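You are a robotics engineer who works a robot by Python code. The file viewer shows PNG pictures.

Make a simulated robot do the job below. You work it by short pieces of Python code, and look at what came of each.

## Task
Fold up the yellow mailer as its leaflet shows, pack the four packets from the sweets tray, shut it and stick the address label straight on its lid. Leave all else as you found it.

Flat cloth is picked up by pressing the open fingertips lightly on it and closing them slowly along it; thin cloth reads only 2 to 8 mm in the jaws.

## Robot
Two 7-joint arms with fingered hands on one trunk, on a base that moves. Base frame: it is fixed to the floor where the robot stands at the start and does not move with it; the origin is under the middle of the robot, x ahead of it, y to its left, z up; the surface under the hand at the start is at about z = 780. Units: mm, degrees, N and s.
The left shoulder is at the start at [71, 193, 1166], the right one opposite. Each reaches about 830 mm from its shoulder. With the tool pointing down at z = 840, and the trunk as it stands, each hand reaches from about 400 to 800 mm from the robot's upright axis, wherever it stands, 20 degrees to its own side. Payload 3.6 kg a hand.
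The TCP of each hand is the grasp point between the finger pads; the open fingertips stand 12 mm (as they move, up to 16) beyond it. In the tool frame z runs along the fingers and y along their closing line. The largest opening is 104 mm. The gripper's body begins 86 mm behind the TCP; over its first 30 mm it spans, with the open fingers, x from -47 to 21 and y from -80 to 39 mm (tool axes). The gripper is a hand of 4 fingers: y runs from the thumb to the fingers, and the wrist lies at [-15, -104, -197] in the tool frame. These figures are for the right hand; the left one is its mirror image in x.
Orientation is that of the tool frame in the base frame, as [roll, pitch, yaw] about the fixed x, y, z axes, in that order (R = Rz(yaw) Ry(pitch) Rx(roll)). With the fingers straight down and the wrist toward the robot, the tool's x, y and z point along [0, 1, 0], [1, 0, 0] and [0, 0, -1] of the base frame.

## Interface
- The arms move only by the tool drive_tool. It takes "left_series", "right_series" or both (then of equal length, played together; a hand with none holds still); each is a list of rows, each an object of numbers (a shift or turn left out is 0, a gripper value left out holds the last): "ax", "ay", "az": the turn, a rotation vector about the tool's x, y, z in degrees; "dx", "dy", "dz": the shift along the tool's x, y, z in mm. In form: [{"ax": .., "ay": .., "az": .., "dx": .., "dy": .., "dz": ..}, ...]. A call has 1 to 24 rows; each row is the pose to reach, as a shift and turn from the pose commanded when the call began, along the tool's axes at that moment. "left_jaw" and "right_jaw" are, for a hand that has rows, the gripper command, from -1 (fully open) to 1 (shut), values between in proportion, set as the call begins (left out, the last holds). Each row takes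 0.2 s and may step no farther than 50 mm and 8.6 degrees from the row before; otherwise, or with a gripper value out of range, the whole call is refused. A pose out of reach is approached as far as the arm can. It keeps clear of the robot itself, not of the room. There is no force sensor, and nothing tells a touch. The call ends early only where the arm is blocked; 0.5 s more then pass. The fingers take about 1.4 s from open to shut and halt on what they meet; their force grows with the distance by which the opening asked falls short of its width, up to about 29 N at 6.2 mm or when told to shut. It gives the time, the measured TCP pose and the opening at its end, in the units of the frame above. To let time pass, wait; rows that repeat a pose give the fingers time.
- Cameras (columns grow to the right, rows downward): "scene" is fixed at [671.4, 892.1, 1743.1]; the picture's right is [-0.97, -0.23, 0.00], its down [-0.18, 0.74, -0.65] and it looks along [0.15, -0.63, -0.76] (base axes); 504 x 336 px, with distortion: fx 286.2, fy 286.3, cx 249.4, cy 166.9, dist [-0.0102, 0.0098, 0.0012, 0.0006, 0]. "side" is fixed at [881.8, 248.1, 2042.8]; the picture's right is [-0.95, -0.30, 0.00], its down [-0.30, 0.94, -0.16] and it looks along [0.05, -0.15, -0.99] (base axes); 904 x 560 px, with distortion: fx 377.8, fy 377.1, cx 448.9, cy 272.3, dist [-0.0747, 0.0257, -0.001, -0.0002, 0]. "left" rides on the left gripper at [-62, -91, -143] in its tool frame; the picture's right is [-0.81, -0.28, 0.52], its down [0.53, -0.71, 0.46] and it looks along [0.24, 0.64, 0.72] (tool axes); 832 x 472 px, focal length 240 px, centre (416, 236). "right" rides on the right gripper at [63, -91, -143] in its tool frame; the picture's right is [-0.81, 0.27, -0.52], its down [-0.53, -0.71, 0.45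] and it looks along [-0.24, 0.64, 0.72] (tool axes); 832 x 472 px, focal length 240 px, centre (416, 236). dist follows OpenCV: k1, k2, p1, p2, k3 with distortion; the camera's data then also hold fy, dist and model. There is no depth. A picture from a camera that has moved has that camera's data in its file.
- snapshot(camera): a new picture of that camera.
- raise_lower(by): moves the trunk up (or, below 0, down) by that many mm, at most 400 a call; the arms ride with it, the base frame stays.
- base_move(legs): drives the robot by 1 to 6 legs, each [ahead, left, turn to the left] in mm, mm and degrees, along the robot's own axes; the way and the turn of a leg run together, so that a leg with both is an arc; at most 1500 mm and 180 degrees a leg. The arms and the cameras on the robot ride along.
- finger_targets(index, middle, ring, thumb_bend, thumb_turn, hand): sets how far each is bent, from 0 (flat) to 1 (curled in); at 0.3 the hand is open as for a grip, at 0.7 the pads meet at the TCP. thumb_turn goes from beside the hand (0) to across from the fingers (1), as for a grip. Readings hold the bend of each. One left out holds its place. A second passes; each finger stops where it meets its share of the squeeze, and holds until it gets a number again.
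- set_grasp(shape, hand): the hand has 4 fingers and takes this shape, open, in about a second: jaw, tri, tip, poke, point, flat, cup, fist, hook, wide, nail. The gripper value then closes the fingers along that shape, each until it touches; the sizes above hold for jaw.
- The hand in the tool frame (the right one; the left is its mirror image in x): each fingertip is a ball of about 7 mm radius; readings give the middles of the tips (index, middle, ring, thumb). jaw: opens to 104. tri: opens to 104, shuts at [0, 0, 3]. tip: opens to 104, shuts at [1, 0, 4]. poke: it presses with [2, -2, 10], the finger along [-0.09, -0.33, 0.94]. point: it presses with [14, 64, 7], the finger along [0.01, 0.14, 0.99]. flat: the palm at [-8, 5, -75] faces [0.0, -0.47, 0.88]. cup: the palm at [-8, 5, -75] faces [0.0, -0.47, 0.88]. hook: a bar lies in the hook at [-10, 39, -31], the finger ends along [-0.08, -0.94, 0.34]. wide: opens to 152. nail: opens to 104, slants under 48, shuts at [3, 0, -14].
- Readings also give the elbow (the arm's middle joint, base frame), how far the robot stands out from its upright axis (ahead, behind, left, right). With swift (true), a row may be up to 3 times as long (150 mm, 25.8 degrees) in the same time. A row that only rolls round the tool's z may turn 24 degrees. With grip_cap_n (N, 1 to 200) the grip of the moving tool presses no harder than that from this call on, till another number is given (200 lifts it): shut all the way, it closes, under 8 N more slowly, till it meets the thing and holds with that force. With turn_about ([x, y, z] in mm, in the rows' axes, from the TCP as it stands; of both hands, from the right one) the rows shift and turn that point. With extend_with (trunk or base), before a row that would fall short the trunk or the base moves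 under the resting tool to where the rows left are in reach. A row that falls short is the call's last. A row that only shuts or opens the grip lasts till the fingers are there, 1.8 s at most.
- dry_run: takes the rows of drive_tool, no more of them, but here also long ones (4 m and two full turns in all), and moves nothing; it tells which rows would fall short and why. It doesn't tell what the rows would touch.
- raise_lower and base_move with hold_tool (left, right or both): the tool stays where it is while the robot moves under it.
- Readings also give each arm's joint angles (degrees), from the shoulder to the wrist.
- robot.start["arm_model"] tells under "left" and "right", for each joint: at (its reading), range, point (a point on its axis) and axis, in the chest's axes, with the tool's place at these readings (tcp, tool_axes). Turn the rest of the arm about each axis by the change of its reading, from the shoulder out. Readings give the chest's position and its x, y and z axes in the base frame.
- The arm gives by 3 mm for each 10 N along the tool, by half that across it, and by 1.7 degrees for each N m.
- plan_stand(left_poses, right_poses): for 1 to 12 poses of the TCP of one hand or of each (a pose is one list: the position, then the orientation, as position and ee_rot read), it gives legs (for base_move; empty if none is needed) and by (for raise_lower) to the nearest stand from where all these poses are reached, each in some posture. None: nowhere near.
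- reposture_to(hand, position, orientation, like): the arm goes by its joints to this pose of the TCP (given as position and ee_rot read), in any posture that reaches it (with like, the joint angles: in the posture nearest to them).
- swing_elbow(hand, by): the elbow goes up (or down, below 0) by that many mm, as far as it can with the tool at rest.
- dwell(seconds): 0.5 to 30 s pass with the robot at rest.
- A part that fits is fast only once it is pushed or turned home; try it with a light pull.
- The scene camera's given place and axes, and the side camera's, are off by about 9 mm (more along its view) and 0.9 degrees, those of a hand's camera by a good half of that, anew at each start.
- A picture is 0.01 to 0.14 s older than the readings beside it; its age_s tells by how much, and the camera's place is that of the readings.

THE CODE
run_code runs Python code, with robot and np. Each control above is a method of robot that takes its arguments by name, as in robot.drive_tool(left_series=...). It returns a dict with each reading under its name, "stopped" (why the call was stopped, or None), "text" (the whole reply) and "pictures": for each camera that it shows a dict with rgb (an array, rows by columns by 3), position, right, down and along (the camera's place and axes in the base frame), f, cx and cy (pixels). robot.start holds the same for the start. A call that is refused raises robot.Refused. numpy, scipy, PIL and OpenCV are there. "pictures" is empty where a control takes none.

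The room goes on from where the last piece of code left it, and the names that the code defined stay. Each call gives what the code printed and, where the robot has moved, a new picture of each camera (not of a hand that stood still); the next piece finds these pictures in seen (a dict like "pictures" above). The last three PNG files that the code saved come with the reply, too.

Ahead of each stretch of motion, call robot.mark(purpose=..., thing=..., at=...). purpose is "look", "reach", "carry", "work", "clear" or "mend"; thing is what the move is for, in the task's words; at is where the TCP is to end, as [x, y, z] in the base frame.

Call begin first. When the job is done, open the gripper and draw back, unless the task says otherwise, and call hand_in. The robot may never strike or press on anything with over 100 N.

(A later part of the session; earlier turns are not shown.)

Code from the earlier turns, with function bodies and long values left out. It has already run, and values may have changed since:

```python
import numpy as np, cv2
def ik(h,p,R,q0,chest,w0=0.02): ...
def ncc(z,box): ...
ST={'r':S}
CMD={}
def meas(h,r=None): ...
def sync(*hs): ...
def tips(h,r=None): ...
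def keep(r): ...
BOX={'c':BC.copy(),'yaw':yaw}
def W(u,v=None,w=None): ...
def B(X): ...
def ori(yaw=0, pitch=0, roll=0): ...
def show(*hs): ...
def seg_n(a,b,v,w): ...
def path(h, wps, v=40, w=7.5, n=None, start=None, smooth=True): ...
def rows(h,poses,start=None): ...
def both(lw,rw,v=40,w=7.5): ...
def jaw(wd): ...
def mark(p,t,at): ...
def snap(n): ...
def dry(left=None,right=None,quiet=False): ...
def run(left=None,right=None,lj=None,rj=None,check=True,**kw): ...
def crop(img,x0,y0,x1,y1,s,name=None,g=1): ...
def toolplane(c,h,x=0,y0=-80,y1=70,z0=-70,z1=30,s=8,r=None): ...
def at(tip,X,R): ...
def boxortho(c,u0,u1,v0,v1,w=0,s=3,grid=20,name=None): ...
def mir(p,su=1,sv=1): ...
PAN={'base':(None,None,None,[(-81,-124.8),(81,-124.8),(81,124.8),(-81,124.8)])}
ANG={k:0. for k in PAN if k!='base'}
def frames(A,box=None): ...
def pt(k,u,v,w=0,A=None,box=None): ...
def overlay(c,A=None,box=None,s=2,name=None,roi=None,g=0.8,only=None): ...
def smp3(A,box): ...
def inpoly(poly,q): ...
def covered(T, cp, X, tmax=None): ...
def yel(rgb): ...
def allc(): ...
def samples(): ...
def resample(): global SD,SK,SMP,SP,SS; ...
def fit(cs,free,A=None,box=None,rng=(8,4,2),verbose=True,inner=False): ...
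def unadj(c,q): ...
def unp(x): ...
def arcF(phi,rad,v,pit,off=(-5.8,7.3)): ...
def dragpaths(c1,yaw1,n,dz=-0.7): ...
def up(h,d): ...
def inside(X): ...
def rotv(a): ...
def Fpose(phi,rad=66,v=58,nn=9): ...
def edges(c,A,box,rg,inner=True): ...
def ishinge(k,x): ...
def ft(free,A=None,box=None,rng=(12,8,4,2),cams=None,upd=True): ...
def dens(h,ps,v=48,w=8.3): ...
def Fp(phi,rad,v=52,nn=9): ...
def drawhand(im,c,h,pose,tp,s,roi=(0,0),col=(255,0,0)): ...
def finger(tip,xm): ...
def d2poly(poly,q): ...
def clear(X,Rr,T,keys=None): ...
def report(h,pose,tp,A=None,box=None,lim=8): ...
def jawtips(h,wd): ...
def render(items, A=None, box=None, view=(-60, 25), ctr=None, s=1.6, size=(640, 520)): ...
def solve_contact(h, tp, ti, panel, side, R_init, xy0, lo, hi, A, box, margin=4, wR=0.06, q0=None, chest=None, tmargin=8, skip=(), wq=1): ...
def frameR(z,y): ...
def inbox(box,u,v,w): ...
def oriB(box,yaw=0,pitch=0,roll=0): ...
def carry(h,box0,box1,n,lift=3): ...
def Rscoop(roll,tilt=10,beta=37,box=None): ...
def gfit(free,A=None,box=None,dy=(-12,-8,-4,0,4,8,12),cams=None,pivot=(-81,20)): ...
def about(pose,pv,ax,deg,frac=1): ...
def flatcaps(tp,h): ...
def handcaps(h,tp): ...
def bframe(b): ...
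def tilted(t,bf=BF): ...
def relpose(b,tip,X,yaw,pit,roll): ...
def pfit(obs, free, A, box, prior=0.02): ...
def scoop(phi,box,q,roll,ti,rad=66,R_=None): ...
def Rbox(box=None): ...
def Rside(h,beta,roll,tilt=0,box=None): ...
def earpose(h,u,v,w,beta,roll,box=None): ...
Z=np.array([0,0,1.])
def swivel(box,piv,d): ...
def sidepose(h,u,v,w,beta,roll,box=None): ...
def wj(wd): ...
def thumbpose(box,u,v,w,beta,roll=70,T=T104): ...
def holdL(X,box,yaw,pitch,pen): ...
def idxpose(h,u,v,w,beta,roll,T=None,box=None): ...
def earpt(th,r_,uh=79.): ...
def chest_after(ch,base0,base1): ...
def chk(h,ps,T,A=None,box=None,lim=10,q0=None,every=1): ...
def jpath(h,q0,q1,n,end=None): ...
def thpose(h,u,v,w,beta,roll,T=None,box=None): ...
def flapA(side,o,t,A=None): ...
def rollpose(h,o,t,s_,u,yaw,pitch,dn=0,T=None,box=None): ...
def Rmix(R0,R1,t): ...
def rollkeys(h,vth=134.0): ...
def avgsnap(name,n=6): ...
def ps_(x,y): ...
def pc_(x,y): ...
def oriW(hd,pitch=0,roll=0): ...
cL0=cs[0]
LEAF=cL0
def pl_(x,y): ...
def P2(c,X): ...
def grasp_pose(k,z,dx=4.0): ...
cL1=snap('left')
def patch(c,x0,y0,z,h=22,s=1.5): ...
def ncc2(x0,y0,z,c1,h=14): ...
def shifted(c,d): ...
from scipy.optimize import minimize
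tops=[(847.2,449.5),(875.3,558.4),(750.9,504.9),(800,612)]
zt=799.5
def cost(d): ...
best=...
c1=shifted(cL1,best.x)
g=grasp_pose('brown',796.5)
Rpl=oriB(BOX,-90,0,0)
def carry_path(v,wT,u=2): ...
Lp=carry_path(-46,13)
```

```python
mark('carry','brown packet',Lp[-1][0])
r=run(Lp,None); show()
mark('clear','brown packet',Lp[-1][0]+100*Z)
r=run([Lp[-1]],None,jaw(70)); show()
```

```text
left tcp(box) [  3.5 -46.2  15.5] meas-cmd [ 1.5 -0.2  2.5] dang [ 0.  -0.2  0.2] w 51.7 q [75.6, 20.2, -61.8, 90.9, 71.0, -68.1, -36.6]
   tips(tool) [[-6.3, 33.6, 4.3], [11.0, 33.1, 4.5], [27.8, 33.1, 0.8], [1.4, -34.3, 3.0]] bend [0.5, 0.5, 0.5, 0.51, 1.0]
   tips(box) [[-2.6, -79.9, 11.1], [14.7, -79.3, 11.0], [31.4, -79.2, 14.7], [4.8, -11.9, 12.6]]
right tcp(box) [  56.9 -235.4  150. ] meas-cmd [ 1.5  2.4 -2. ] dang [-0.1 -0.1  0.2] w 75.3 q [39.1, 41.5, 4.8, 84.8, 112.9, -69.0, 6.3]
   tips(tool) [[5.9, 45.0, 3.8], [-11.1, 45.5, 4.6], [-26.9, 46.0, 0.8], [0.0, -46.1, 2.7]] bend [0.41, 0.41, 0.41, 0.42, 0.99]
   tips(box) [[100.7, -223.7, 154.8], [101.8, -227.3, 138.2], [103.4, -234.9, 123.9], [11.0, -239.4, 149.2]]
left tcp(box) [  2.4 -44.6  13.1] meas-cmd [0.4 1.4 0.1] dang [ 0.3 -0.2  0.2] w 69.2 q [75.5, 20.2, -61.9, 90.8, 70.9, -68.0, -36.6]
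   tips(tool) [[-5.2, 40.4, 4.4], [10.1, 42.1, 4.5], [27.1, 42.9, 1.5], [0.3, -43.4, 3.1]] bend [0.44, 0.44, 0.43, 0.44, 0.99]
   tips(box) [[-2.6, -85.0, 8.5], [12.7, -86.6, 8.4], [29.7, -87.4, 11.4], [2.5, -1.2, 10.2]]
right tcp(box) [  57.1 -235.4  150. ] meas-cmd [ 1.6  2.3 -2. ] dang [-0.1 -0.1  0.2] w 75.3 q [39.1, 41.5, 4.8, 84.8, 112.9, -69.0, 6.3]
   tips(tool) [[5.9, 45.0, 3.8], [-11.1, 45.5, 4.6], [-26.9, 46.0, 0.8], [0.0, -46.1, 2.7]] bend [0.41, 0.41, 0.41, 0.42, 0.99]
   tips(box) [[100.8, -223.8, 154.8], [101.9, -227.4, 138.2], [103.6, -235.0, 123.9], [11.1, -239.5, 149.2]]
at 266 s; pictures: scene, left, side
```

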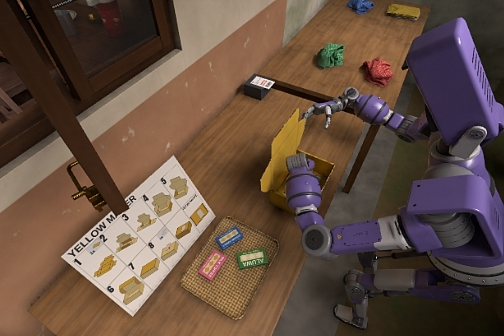

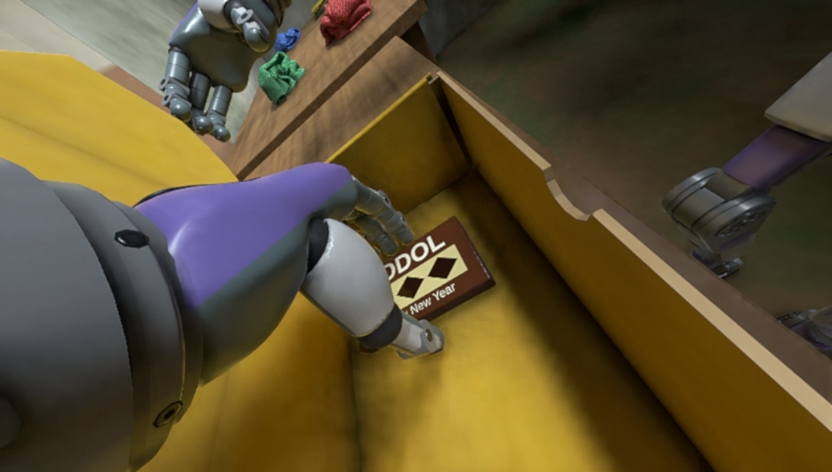

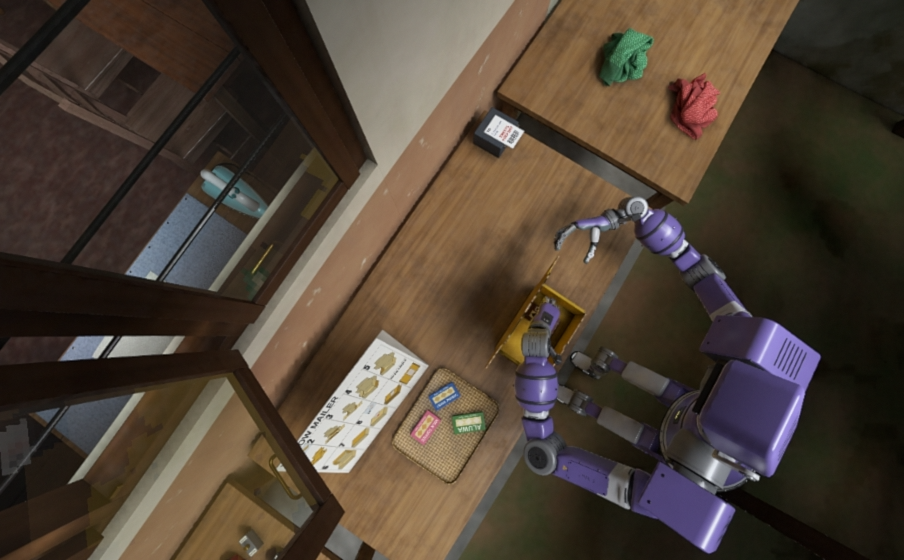

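```python
def to_packet(k,zg=795.5):
    p0,R0=CMD['left']; b0_=B(p0); g=grasp_pose(k,zg); bg=B(g[0])
    pts=[(W(b0_[0],b0_[1],max(b0_[2]+30,70)),R0),(W(b0_[0]-3,b0_[1]+45,114),R0),(W(-2,205,116),Rmix(R0,g[1],0.35)),(W(bg[0]*0.8,bg[1]-18,78),Rmix(R0,g[1],0.9)),(g[0]+26*Z,g[1])]
    ps=path('left',pts,v=44,w=8.0)
    ps+=[(g[0]+10*Z,g[1]),(g[0]+3*Z,g[1]),g]
    return ps,g
Lp,g=to_packet('green'); print(len(Lp))
chk('left',Lp,jawtips('left',74),lim=14,every=2)
mark('reach','green packet',g[0])
r=run(Lp,None,jaw(74)); show()
```

```text
16
0 [2.0, -46.0, 34.0] [77, 20, -61, 93, 72, -70, -35]  f2-eBR:11 f2-iR:10
2 [-0.0, -10.0, 105.0] [82, 26, -56, 101, 78, -77, -31]  
4 [-1.0, 72.0, 115.0] [79, 39, -51, 107, 83, -77, -32]  
6 [-2.0, 157.0, 116.0] [74, 52, -45, 109, 89, -75, -37]  
8 [3.0, 241.0, 106.0] [67, 63, -40, 106, 94, -69, -41]  
10 [13.0, 323.0, 84.0] [60, 70, -37, 99, 97, -61, -43]  
12 [19.0, 362.0, 39.0] [55, 70, -37, 92, 97, -54, -45]  
14 [19.0, 362.0, 16.0] [54, 68, -38, 90, 97, -52, -48]  f0-table:7 f1-table:7 f2-table:11 th-table:7
15 [19.0, 362.0, 13.0] [54, 68, -38, 89, 97, -52, -48]  f0-table:4 f1-table:4 f2-table:8 th-table:4
left tcp(box) [ 20.2 363.8  15.5] meas-cmd [1.  1.7 2. ] dang [0.1 0.  0.3] w 73.9 q [54.0, 68.0, -38.5, 89.4, 96.9, -51.2, -47.7]
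   tips(tool) [[-6.1, 44.1, 4.4], [10.9, 43.9, 4.2], [28.1, 45.0, 1.2], [-0.2, -44.8, 2.8]] bend [0.41, 0.42, 0.41, 0.41, 0.99]
   tips(box) [[45.5, 327.3, 11.0], [57.9, 338.9, 11.2], [71.3, 349.8, 14.2], [-10.3, 396.7, 12.8]]
right tcp(box) [  57.  -235.5  149.9] meas-cmd [ 1.5  2.3 -2.1] dang [-0.1 -0.1  0.2] w 75.3 q [39.0, 41.4, 4.7, 84.5, 112.9, -69.0, 6.0]
   tips(tool) [[5.9, 45.0, 3.8], [-11.1, 45.5, 4.6], [-26.9, 46.0, 0.8], [0.0, -46.1, 2.7]] bend [0.41, 0.41, 0.41, 0.42, 0.99]
   tips(box) [[100.7, -223.8, 154.7], [101.8, -227.4, 138.1], [103.5, -235.0, 123.8], [11.0, -239.5, 149.1]]
at 269 s; pictures: scene, left, side
```

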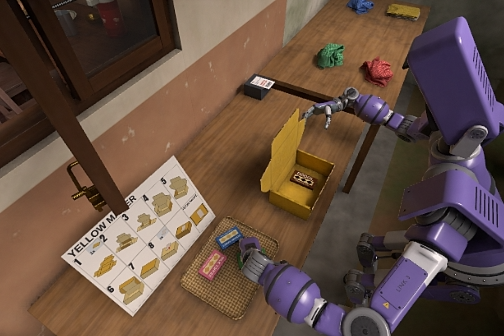

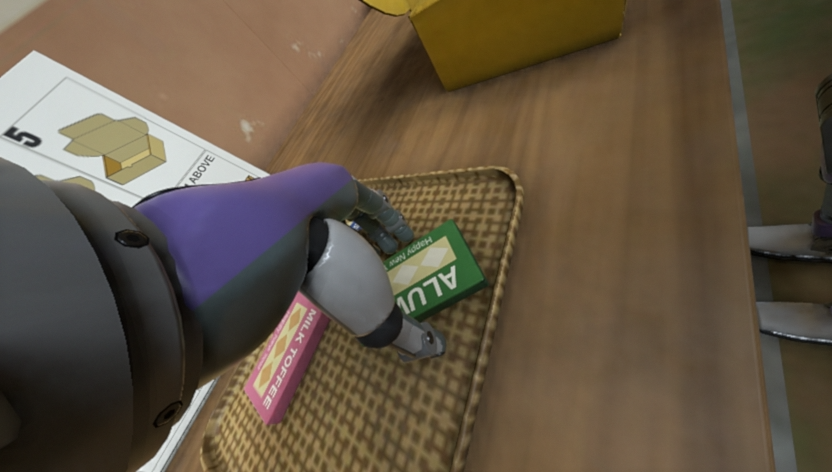

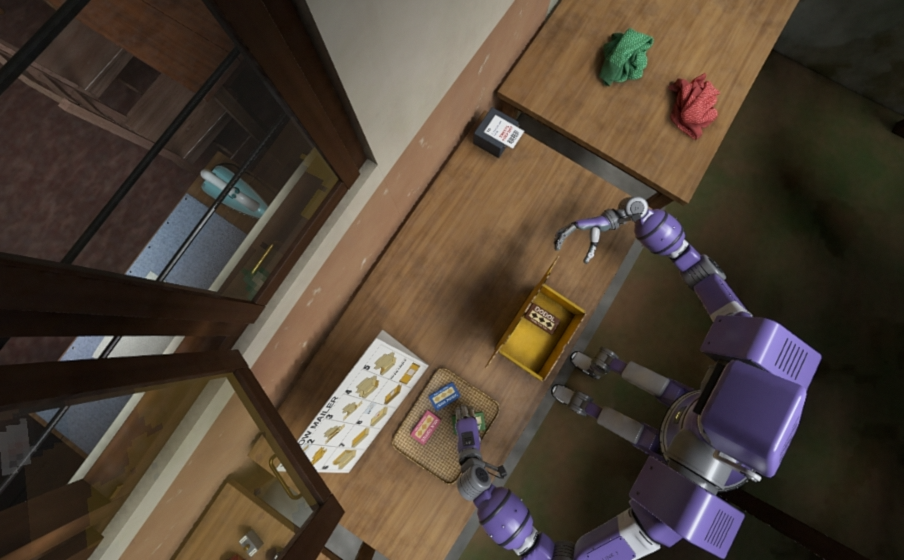

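```python
r=run([g],None,1.0,None,grip_cap_n=15); wd=ST['r']['left_gripper_width']; print(wd)
assert 46<wd<60
def carry2(v,wT,u=2):
    p0,R0=CMD['left']; b0_=B(p0)
    st=(p0+24*Z,R0)
    pts=[(W(b0_[0]*0.8,b0_[1]-25,84),Rmix(R0,Rpl,0.15)),(W(-4,205,124),Rmix(R0,Rpl,0.72)),(W(u,v+42,122),Rmix(R0,Rpl,0.98)),(W(u,v,90),Rpl),(W(u,v,wT+14),Rpl)]
    ps=[(p0+7*Z,R0),st]+path('left',pts,v=44,w=8.0,start=st)
    ps+=[(W(u,v,wT+5),Rpl),(W(u,v,wT),Rpl)]
    return ps
Lp=carry2(38,12.5); print(len(Lp))
chk('left',Lp[-8:],jawtips('left',68),lim=16)
mark('carry','green packet',Lp[-1][0])
r=run(Lp,None); show()
```

```text
49.2
15
0 [-2.0, 159.0, 123.0] [76, 52, -47, 108, 93, -76, -41]  
1 [0.0, 115.0, 123.0] [79, 46, -50, 107, 90, -77, -39]  
2 [2.0, 74.0, 117.0] [81, 39, -53, 105, 87, -77, -38]  
3 [2.0, 39.0, 91.0] [80, 34, -56, 102, 83, -75, -37]  
4 [2.0, 38.0, 48.0] [76, 33, -58, 99, 80, -71, -41]  
5 [2.0, 38.0, 26.0] [74, 33, -58, 97, 79, -69, -43]  f0-base:14 f1-base:14 th-base:14
6 [2.0, 38.0, 17.0] [73, 33, -59, 96, 79, -68, -44]  f0-base:5 f1-base:5 f2-base:9 th-base:5 f0-table:8 f1-table:8 f2-table:12 th-table:8
7 [2.0, 38.0, 12.0] [73, 33, -59, 96, 79, -68, -45]  f0-base:-0 f1-base:-0 f2-base:4 th-base:0 f0-table:3 f1-table:3 f2-table:7 th-table:3
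left tcp(box) [ 3.6 39.  15.1] meas-cmd [1.6 1.  2.6] dang [ 0.1 -0.1  0.3] w 48.5 q [72.3, 31.9, -57.0, 95.6, 77.8, -69.2, -44.7]
   tips(tool) [[-6.2, 30.2, 3.6], [11.3, 30.7, 4.0], [28.9, 30.6, 0.6], [0.6, -35.3, 3.3]] bend [0.52, 0.52, 0.52, 0.51, 1.0]
   tips(box) [[-2.4, 8.8, 11.4], [15.1, 8.4, 11.1], [32.7, 8.6, 14.5], [4.0, 74.3, 11.9]]
right tcp(box) [  57.1 -235.5  149.9] meas-cmd [ 1.6  2.2 -2.1] dang [-0.1 -0.1  0.2] w 75.3 q [39.1, 41.4, 4.7, 84.7, 112.9, -69.0, 6.2]
   tips(tool) [[5.9, 45.0, 3.8], [-11.1, 45.5, 4.6], [-26.9, 46.0, 0.8], [0.0, -46.1, 2.7]] bend [0.41, 0.41, 0.41, 0.42, 0.99]
   tips(box) [[100.9, -223.9, 154.7], [101.9, -227.4, 138.1], [103.6, -235.1, 123.8], [11.1, -239.6, 149.1]]
at 274 s; pictures: scene, left, side
```

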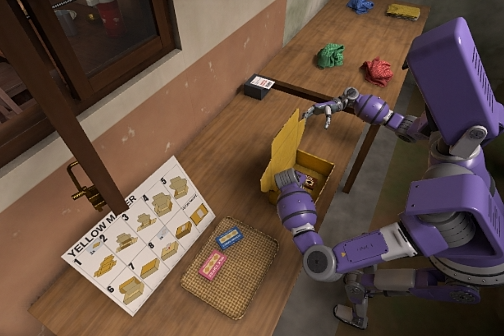

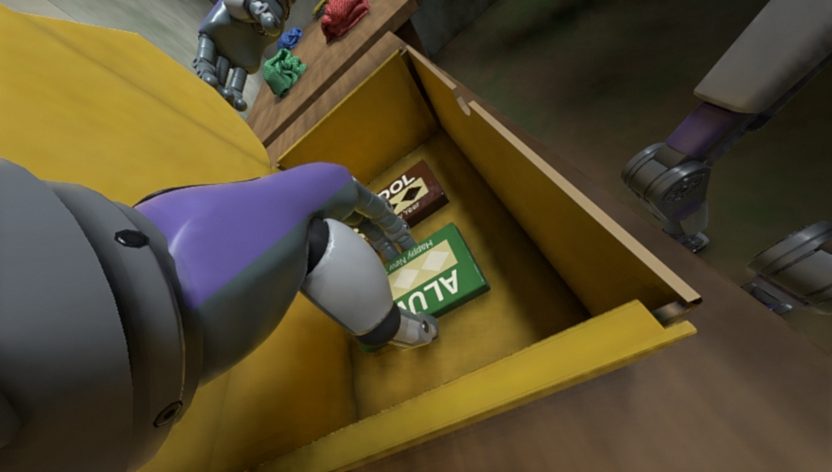

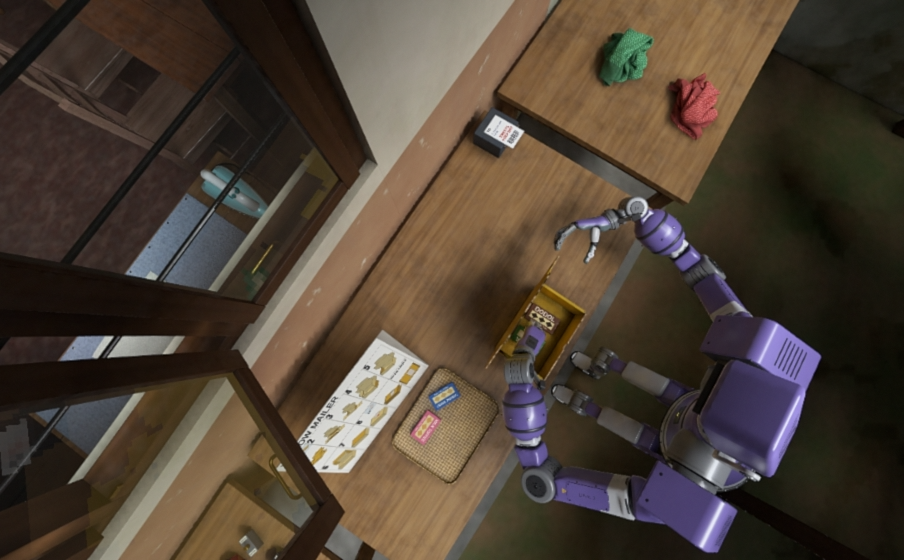

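```python
mark('clear','green packet',Lp[-1][0]+100*Z)
r=run([Lp[-1]],None,jaw(66))
Lp,g=to_packet('pink'); print(len(Lp))
mark('reach','pink packet',g[0])
r=run(Lp,None,jaw(72)); show()
```

```text
18
left tcp(box) [126.6 448.9  13.8] meas-cmd [0.8 1.1 0.3] dang [ 0.3 -0.1  0.1] w 72.8 q [66.4, 56.1, -39.1, 70.2, 63.9, -48.1, -0.1]
   tips(tool) [[-6.8, 43.3, 3.5], [10.7, 43.0, 4.2], [27.2, 43.2, 0.2], [-0.9, -44.4, 2.6]] bend [0.42, 0.42, 0.43, 0.42, 0.99]
   tips(box) [[169.7, 441.1, 10.3], [169.8, 458.6, 9.7], [170.4, 475.1, 13.7], [82.2, 449.1, 11.2]]
right tcp(box) [  57.1 -235.4  150. ] meas-cmd [ 1.6  2.3 -2. ] dang [-0.1 -0.1  0.2] w 75.3 q [39.1, 41.4, 4.7, 84.6, 112.9, -69.0, 6.1]
   tips(tool) [[5.9, 45.0, 3.8], [-11.1, 45.5, 4.6], [-26.9, 46.0, 0.8], [0.0, -46.1, 2.7]] bend [0.41, 0.41, 0.41, 0.42, 0.99]
   tips(box) [[100.8, -223.8, 154.8], [101.9, -227.4, 138.2], [103.6, -235.0, 123.9], [11.1, -239.5, 149.2]]
at 280 s; pictures: scene, left, side
```

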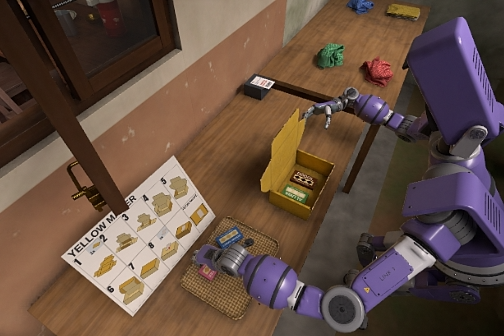

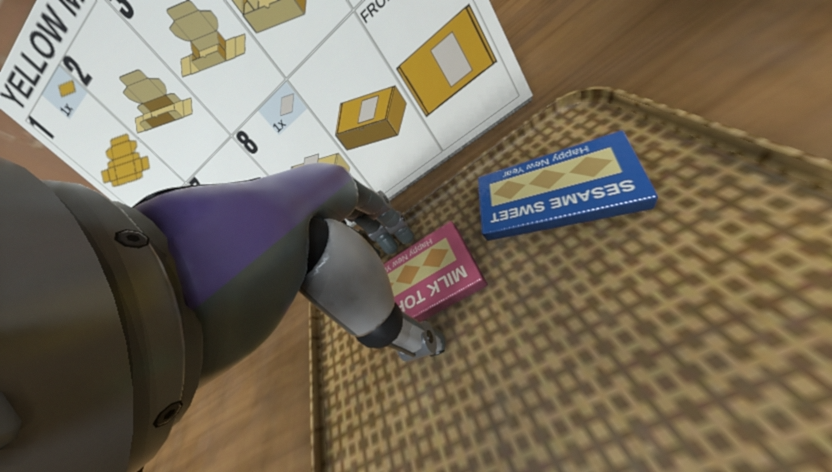

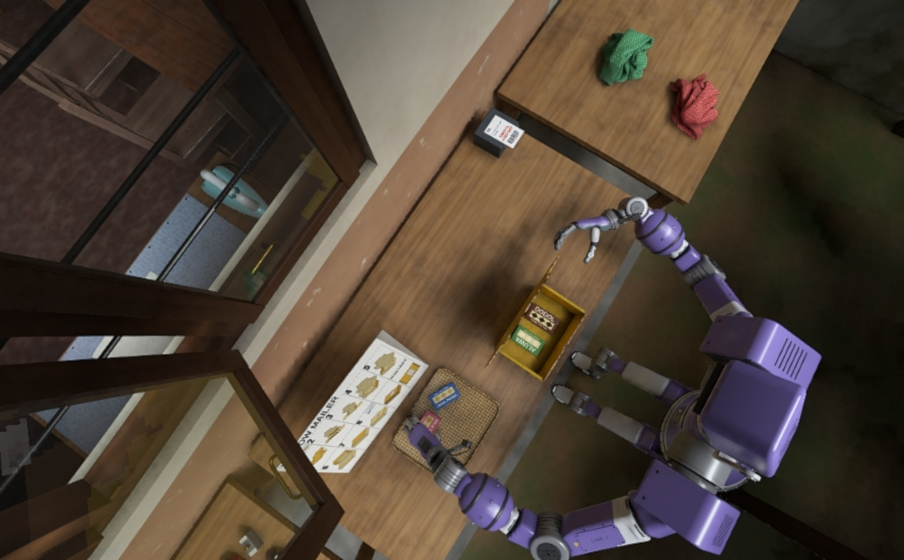

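```python
LEAF2=snap('left')
r=run([g],None,1.0,None,grip_cap_n=15); wd=ST['r']['left_gripper_width']; print(wd)
assert 44<wd<58
def carry3(v,wT,u=2):
    p0,R0=CMD['left']; b0_=B(p0)
    st=(p0+24*Z,R0)
    pts=[(W(b0_[0]*0.72,b0_[1]-30,84),Rmix(R0,Rpl,0.15)),(W(-2,240,124),Rmix(R0,Rpl,0.66)),(W(u,v+42,122),Rmix(R0,Rpl,0.98)),(W(u,v,92),Rpl),(W(u,v,wT+14),Rpl)]
    ps=[(p0+7*Z,R0),st]+path('left',pts,v=44,w=8.0,start=st)
    ps+=[(W(u,v,wT+5),Rpl),(W(u,v,wT),Rpl)]
    return ps
Lp=carry3(-46,26); print(len(Lp))
chk('left',Lp[2:12],jawtips('left',52),lim=25)
mark('carry','pink packet',Lp[-1][0])
r=run(Lp,None); show()
```

```text
47.6
21
0 [116.0, 439.0, 51.0] [67, 60, -38, 77, 67, -52, -1]  
1 [96.0, 422.0, 77.0] [65, 65, -37, 85, 74, -54, -6]  
2 [79.0, 395.0, 89.0] [64, 67, -36, 90, 78, -55, -10]  
3 [63.0, 365.0, 96.0] [63, 69, -36, 96, 81, -56, -14]  
4 [48.0, 335.0, 103.0] [63, 69, -36, 100, 84, -58, -18]  
5 [32.0, 305.0, 109.0] [63, 69, -36, 104, 86, -60, -22]  
6 [17.0, 276.0, 116.0] [64, 68, -37, 108, 88, -62, -25]  
7 [1.0, 246.0, 123.0] [65, 66, -37, 112, 90, -65, -28]  
8 [-1.0, 206.0, 124.0] [69, 61, -40, 113, 87, -69, -27]  
9 [-1.0, 164.0, 123.0] [72, 55, -43, 113, 85, -71, -26]  
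left tcp(box) [  4.3 -45.2  27.7] meas-cmd [2.3 0.8 1.7] dang [-0.1 -0.2  0.1] w 46.9 q [76.0, 20.2, -60.8, 91.9, 71.4, -69.5, -36.0]
   tips(tool) [[-5.9, 28.7, 4.0], [10.7, 29.6, 3.7], [27.0, 29.8, 1.2], [-0.2, -34.2, 2.8]] bend [0.53, 0.53, 0.53, 0.52, 1.0]
   tips(box) [[-1.5, -73.9, 23.7], [15.1, -74.7, 24.0], [31.4, -74.9, 26.6], [4.0, -11.0, 24.9]]
right tcp(box) [  57.  -235.5  150. ] meas-cmd [ 1.5  2.3 -2. ] dang [-0.1 -0.1  0.2] w 75.3 q [39.1, 41.4, 4.7, 84.6, 112.9, -69.0, 6.1]
   tips(tool) [[5.9, 45.0, 3.8], [-11.1, 45.5, 4.6], [-26.9, 46.0, 0.8], [0.0, -46.1, 2.7]] bend [0.41, 0.41, 0.41, 0.42, 0.99]
   tips(box) [[100.7, -223.8, 154.8], [101.8, -227.4, 138.2], [103.5, -235.0, 123.9], [11.0, -239.5, 149.2]]
at 286 s; pictures: scene, left, side
```

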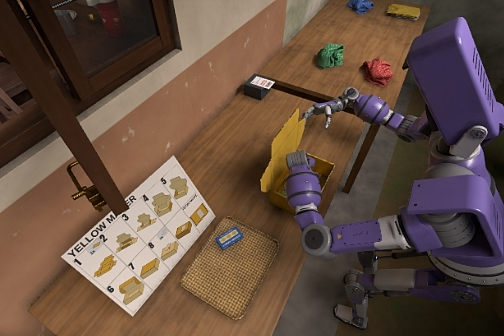

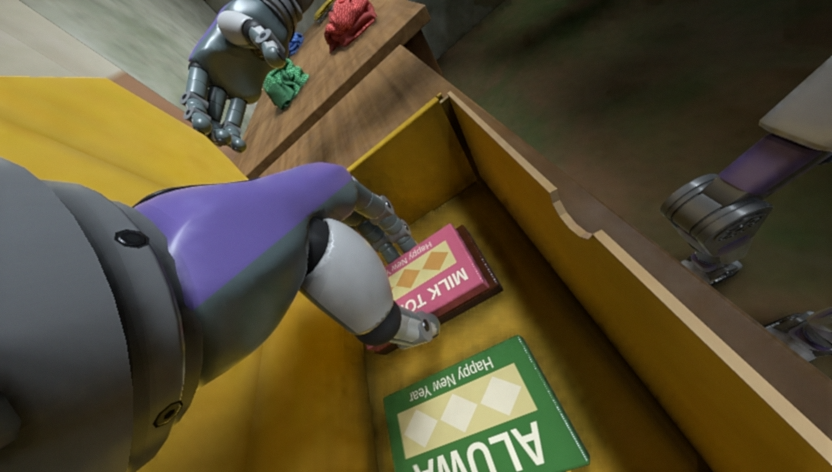

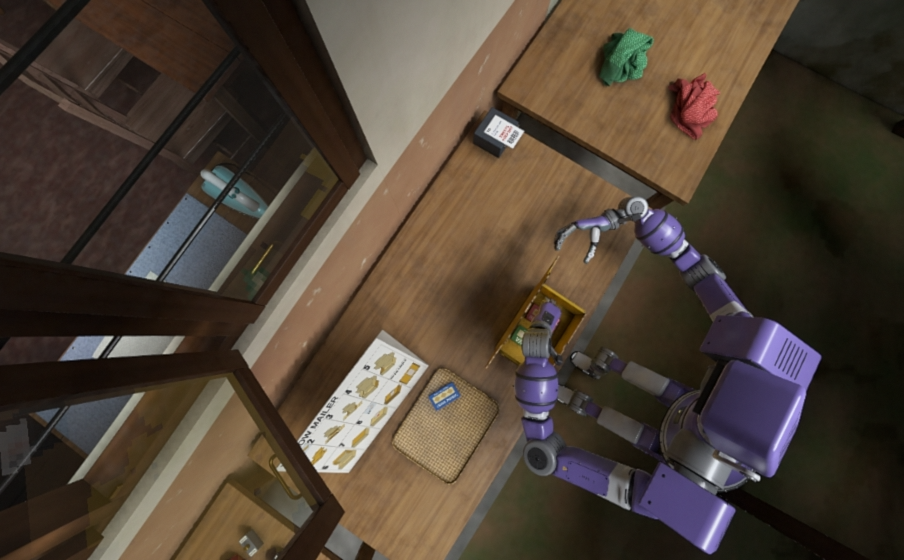

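```python
mark('clear','pink packet',Lp[-1][0]+100*Z)
r=run([Lp[-1]],None,jaw(66))
Lp,g=to_packet('blue'); print(len(Lp))
out=[report('left',x,jawtips('left',70),lim=12) for x in Lp]; print([o for o in out if 'wL' in o or 'lid' in o])
assert not any('wL' in o or 'lid' in o for o in out)
mark('reach','blue packet',g[0])
r=run(Lp,None,jaw(70)); show()
```

```text
17
[]
left tcp(box) [129.2 336.4  15.2] meas-cmd [0.5 0.6 1.7] dang [ 0.  -0.3 -0.1] w 70.3 q [68.3, 50.9, -42.4, 76.7, 70.6, -51.6, -16.4]
   tips(tool) [[-6.2, 42.6, 4.0], [12.0, 42.2, 3.4], [27.7, 42.9, 1.1], [0.1, -42.8, 2.4]] bend [0.43, 0.43, 0.43, 0.43, 0.99]
   tips(box) [[165.3, 312.9, 11.3], [172.5, 329.6, 12.0], [179.7, 343.6, 14.3], [90.4, 354.4, 12.7]]
right tcp(box) [  57.  -235.3  149.9] meas-cmd [ 1.6  2.4 -2.1] dang [-0.1 -0.1  0.2] w 75.3 q [39.0, 41.4, 4.7, 84.5, 112.9, -69.0, 6.0]
   tips(tool) [[5.9, 45.0, 3.8], [-11.1, 45.5, 4.6], [-26.9, 46.0, 0.8], [0.0, -46.1, 2.7]] bend [0.41, 0.41, 0.41, 0.42, 0.99]
   tips(box) [[100.8, -223.7, 154.7], [101.9, -227.3, 138.1], [103.5, -234.9, 123.8], [11.0, -239.4, 149.1]]
at 291 s; pictures: scene, left, side
```

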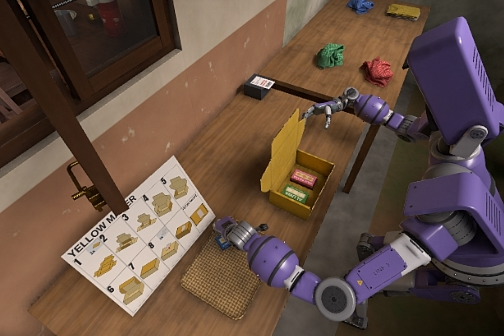

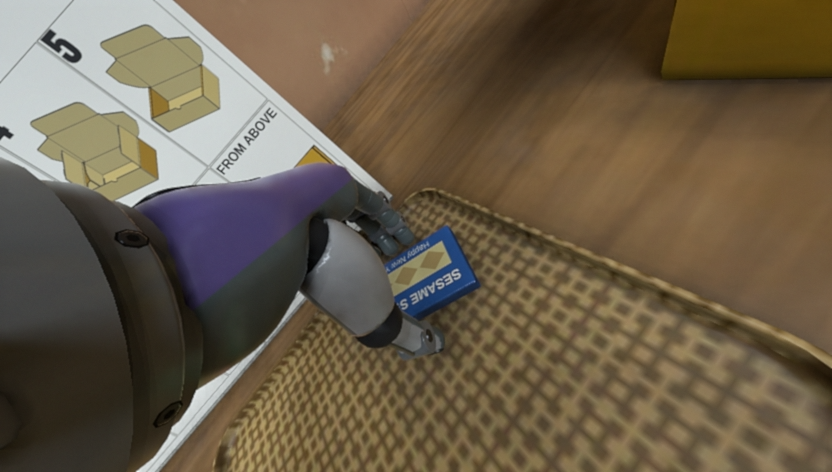

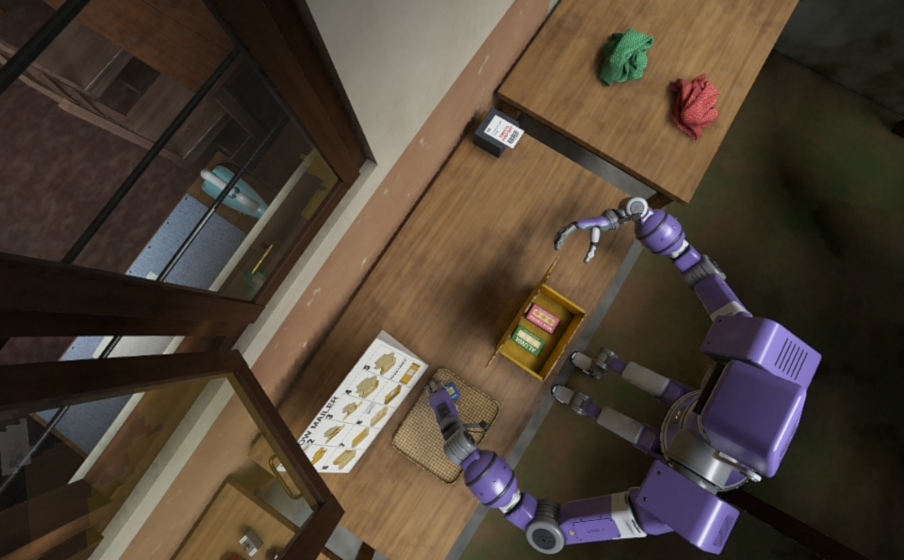

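```python
r=run([g],None,1.0,None,grip_cap_n=15); wd=ST['r']['left_gripper_width']; print(wd)
assert 42<wd<56
Lp=carry3(38,27); print(len(Lp))
out=[report('left',x,jawtips('left',50),lim=25) for x in Lp]; print([o for o in out if 'wL' in o])
mark('carry','blue packet',Lp[-1][0])
r=run(Lp,None); show()
```

```text
45.3
17
[]
left tcp(box) [ 3.5 36.9 27.1] meas-cmd [ 1.5 -1.1  0.1] dang [-0.1 -0.3  0.3] w 43.8 q [72.7, 31.8, -55.6, 97.2, 77.5, -71.1, -43.0]
   tips(tool) [[-6.2, 28.4, 3.3], [10.9, 28.3, 4.1], [27.0, 27.9, -0.8], [0.2, -32.5, 3.1]] bend [0.54, 0.54, 0.54, 0.54, 1.0]
   tips(box) [[-2.5, 8.5, 23.8], [14.6, 8.7, 23.1], [30.7, 9.2, 28.0], [3.6, 69.4, 24.0]]
right tcp(box) [  57.1 -235.4  149.9] meas-cmd [ 1.6  2.3 -2.1] dang [-0.1 -0.1  0.2] w 75.3 q [39.1, 41.5, 4.7, 84.7, 112.9, -69.0, 6.3]
   tips(tool) [[5.9, 45.0, 3.8], [-11.1, 45.5, 4.6], [-26.9, 46.0, 0.8], [0.0, -46.1, 2.7]] bend [0.41, 0.41, 0.41, 0.42, 0.99]
   tips(box) [[100.8, -223.8, 154.7], [101.9, -227.4, 138.1], [103.6, -235.0, 123.8], [11.1, -239.5, 149.1]]
at 297 s; pictures: scene, left, side
```

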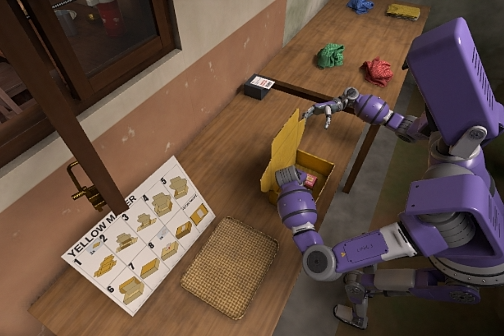

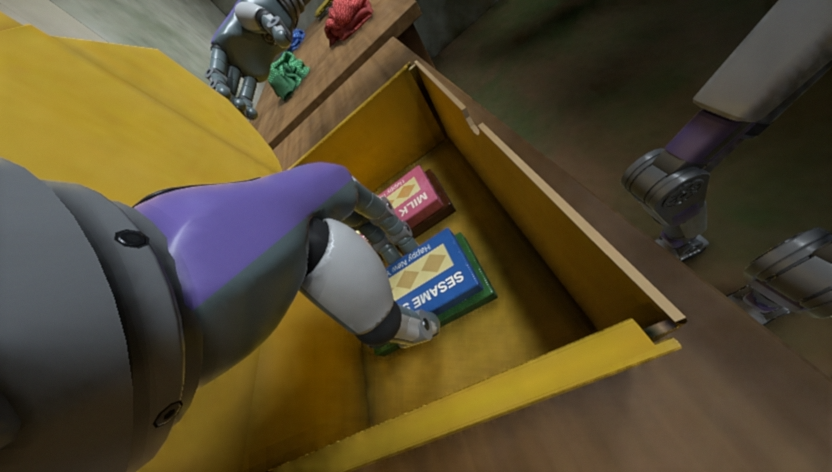

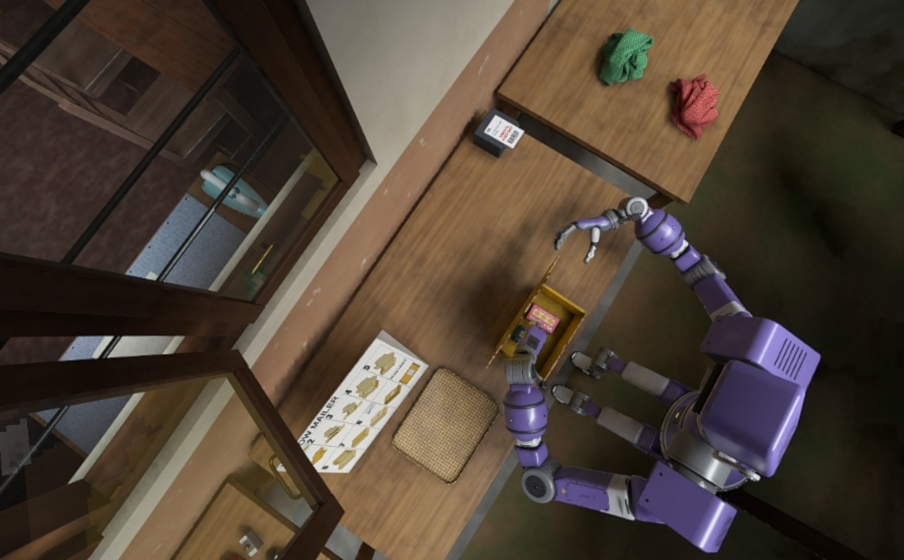

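```python
import inspect
print(BOX, ANG)
cs=allc()
from PIL import Image
Image.fromarray(cs[0]['rgb']).save('a.png'); Image.fromarray(cs[1]['rgb']).save('b.png'); Image.fromarray(cs[2]['rgb']).save('c.png')
```

```text
{'c': array([624.57587553, 161.98989926, 782.        ]), 'yaw': np.float64(-16.744256018994502)} {'F': np.float64(84.95853773205872), 'B': np.float64(86.05488279083865), 'lid': 0.2, 'tuck': np.float64(0.6448380494159952), 'eFL': 90, 'eBL': 90, 'oL': np.float64(89.07129160713599), 'sL': 90, 'iL': 90, 'wL': 0.0, 'eFR': 93, 'eBR': 93, 'oR': 90, 'sR': 90, 'iR': 90, 'wR': np.float64(1.3907585650021104)}
at 297 s; pictures: a.png, b.png, c.png
```

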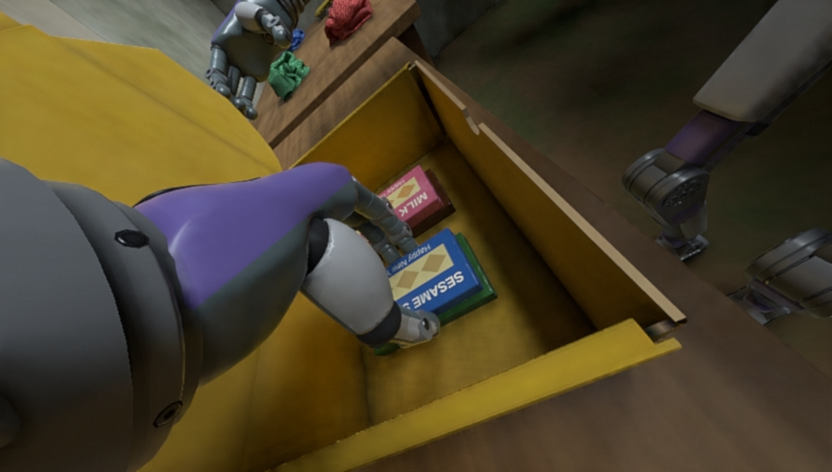

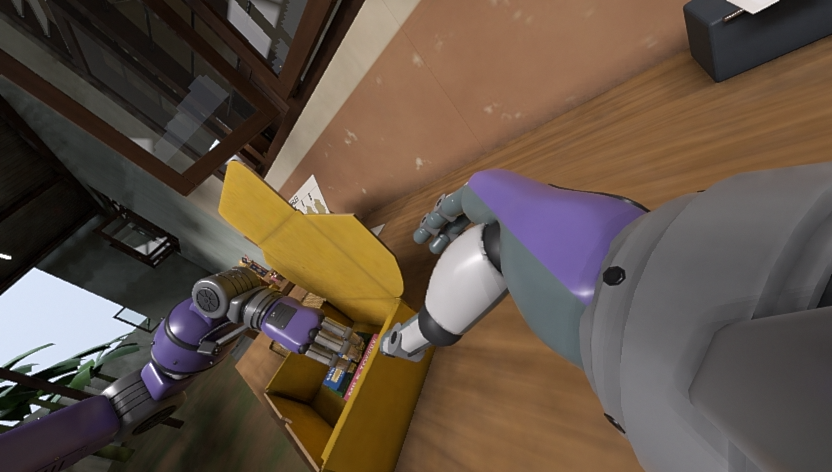

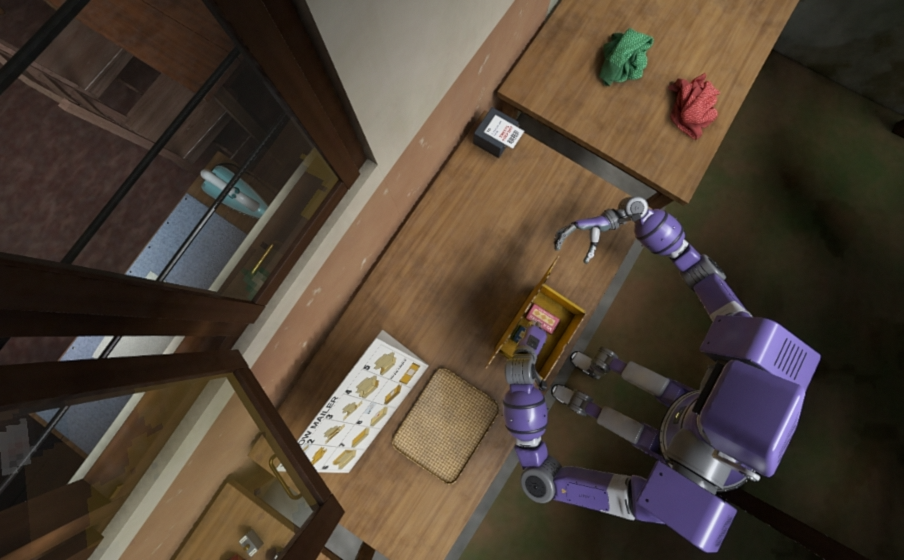

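```python
print({k:(PAN[k][:3]) for k in PAN})
print(PAN['tuck'][3], PAN['lid'][3], PAN['wR'][3], PAN['F'][3])
overlay(cs[1],s=3,name='a.png',roi=(200,140,480,472))
Image.fromarray(LEAF['rgb']).resize((1664,944),Image.LANCZOS).save('b.png')
Image.fromarray(LEAF2['rgb']).resize((1664,944),Image.LANCZOS).save('c.png')
print({k:v for k,v in ST['r'].items() if k not in('text','pictures')})
```

```text
{'base': (None, None, None), 'F': ('base', (-81, 0), (-1, 0)), 'B': ('base', (81, 0), (1, 0)), 'lid': ('B', (163.7, 0), (1, 0)), 'tuck': ('lid', (322.5, 0), (1, 0)), 'eFL': ('F', (0, 123), (0, 1)), 'eBL': ('B', (0, 123), (0, 1)), 'oL': ('base', (0, 124.8), (0, 1)), 'sL': ('oL', (0, 209.5), (0, 1)), 'iL': ('sL', (0, 216), (0, 1)), 'wL': ('lid', (0, 114), (0, 1)), 'eFR': ('F', (0, -123), (0, -1)), 'eBR': ('B', (0, -123), (0, -1)), 'oR': ('base', (0, -124.8), (0, -1)), 'sR': ('oR', (0, -209.5), (0, -1)), 'iR': ('sR', (0, -216), (0, -1)), 'wR': ('lid', (0, -114), (0, -1))}
[(322.5, -110), (385, -109), (396, -104), (402, -92), (402, 92), (396, 104), (385, 109), (322.5, 110)] [(163.7, -114), (322.5, -114), (322.5, 114), (163.7, 114)] [(166, -114), (167, -126), (174, -141), (186, -155), (208, -173), (234.5, -189), (288.5, -189), (315, -114)] [(-81, -123), (-163.7, -123), (-163.7, -11), (-156, -8), (-153.5, 0), (-156, 8), (-163.7, 11), (-163.7, 123), (-81, 123)]
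{'stopped': None, 'time': 296.6, 'left_position': [638.6, 196.3, 809.1], 'left_ee_rot': [180.0, -0.3, -16.4], 'left_gripper_width': 43.8, 'left_shape': 'jaw', 'left_bend': [0.54, 0.54, 0.54, 0.54, 1.0], 'left_fingertips': [[-6.2, 28.4, 3.3], [10.9, 28.3, 4.1], [27.0, 27.9, -0.8], [0.2, -32.5, 3.1]], 'left_joint angles': [72.7, 31.8, -55.6, 97.2, 77.5, -71.1, -43.0], 'left_elbow': [541.5, 546.0, 979.9], 'right_position': [611.4, -79.9, 931.9], 'right_ee_rot': [179.4, -74.9, 82.1], 'right_gripper_width': 75.3, 'right_shape': 'wide', 'right_bend': [0.41, 0.41, 0.41, 0.42, 0.99], 'right_fingertips': [[5.9, 45.0, 3.8], [-11.1, 45.5, 4.6], [-26.9, 46.0, 0.8], [0.0, -46.1, 2.7]], 'right_joint angles': [39.1, 41.5, 4.7, 84.7, 112.9, -69.0, 6.3], 'right_elbow': [220.6, -129.8, 942.5], 'trunk travel left (down, up)': [-399.0, 137.0], 'robot x, y, heading': [187.1, 297.0, -14.9], 'stands out': [583.0, 260.0, 413.0, 524.0], 'chest position': [239.0, 277.9, 1174.9], 'chest axes': [[0.8497, -0.2292, -0.4748], [0.2604, 0.9655, 0.0], [0.4584, -0.1236, 0.8801]], 'arm_model': {'left': {'at': [76.97, 31.65, -40.48, 125.67, 33.74, -109.88, 53.39], 'range': [[-66.0, 170.0], [-23.0, 147.0], [-147.0, 147.0], [2.0, 144.0], [-164.0, 164.0], [-115.0, 115.0], [-172.0, 172.0]], 'point': [[20.0, 124.6, 0.0], [20.0, 192.6, 0.0], [97.6, 241.7, -18.0], [293.4, 340.2, -40.5], [314.8, 273.7, 26.3], [300.2, 125.8, 153.9], [350.1, 125.8, 130.9]], 'axis': [[0.0, -1.0, 0.0], [0.2255, 0.0, 0.9742], [-0.8293, -0.5247, 0.192], [0.2424, -0.6475, -0.7225], [0.0746, 0.7549, -0.6516], [-0.3356, -0.5963, -0.7293], [-0.9084, 0.0001, 0.418]], 'slides': [False, False, False, False, False, False, False], 'tcp': [485.6, 110.8, 29.7], 'tool_axes': [[0.0001, 1.0, 0.0001], [0.8806, -0.0001, 0.4739], [0.4739, 0.0, -0.8806]]},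 'right': {'at': [37.78, 108.77, -17.35, 143.81, 59.78, -50.28, 66.7], 'range': [[-66.0, 170.0], [-23.0, 147.0], [-147.0, 147.0], [2.0, 144.0], [-164.0, 164.0], [-115.0, 115.0], [-172.0, 172.0]], 'point': [[20.0, -124.6, 0.0], [20.0, -192.6, 0.0], [1.5, -281.2, 23.8], [-14.5, -490.8, 89.9], [69.1, -444.2, 103.5], [207.5, -305.6, 105.1], [257.4, -305.5, 82.0]], 'axis': [[0.0, -1.0, 0.0], [-0.7904, 0.0, -0.6126], [-0.1972, -0.9468, 0.2544], [-0.3179, 0.3072, 0.897], [0.7067, 0.7075, 0.0082], [0.3862, -0.3954, 0.8334], [0.9076, 0.0015, -0.4198]], 'slides': [False, False, False, False, False, False, False], 'tcp': [392.7, -290.3, -19.4], 'tool_axes': [[-0.0014, 1.0, 0.0005], [0.8815, 0.0011, 0.4722], [0.4722, 0.0011, -0.8815]]}}, 'right hand out of reach, approached as far as the arm can': 'row 1 (row 1: joint 4 at its end (1 is at the shoulder); short by 8.0 mm and 1.0 degrees)', "left joints allow a turn about the tool's z of": [150.0, -150.0], "right joints allow a turn about the tool's z of": [130.0, -70.0], 'taken': ''}
at 297 s; pictures: a.png, b.png, c.png
```

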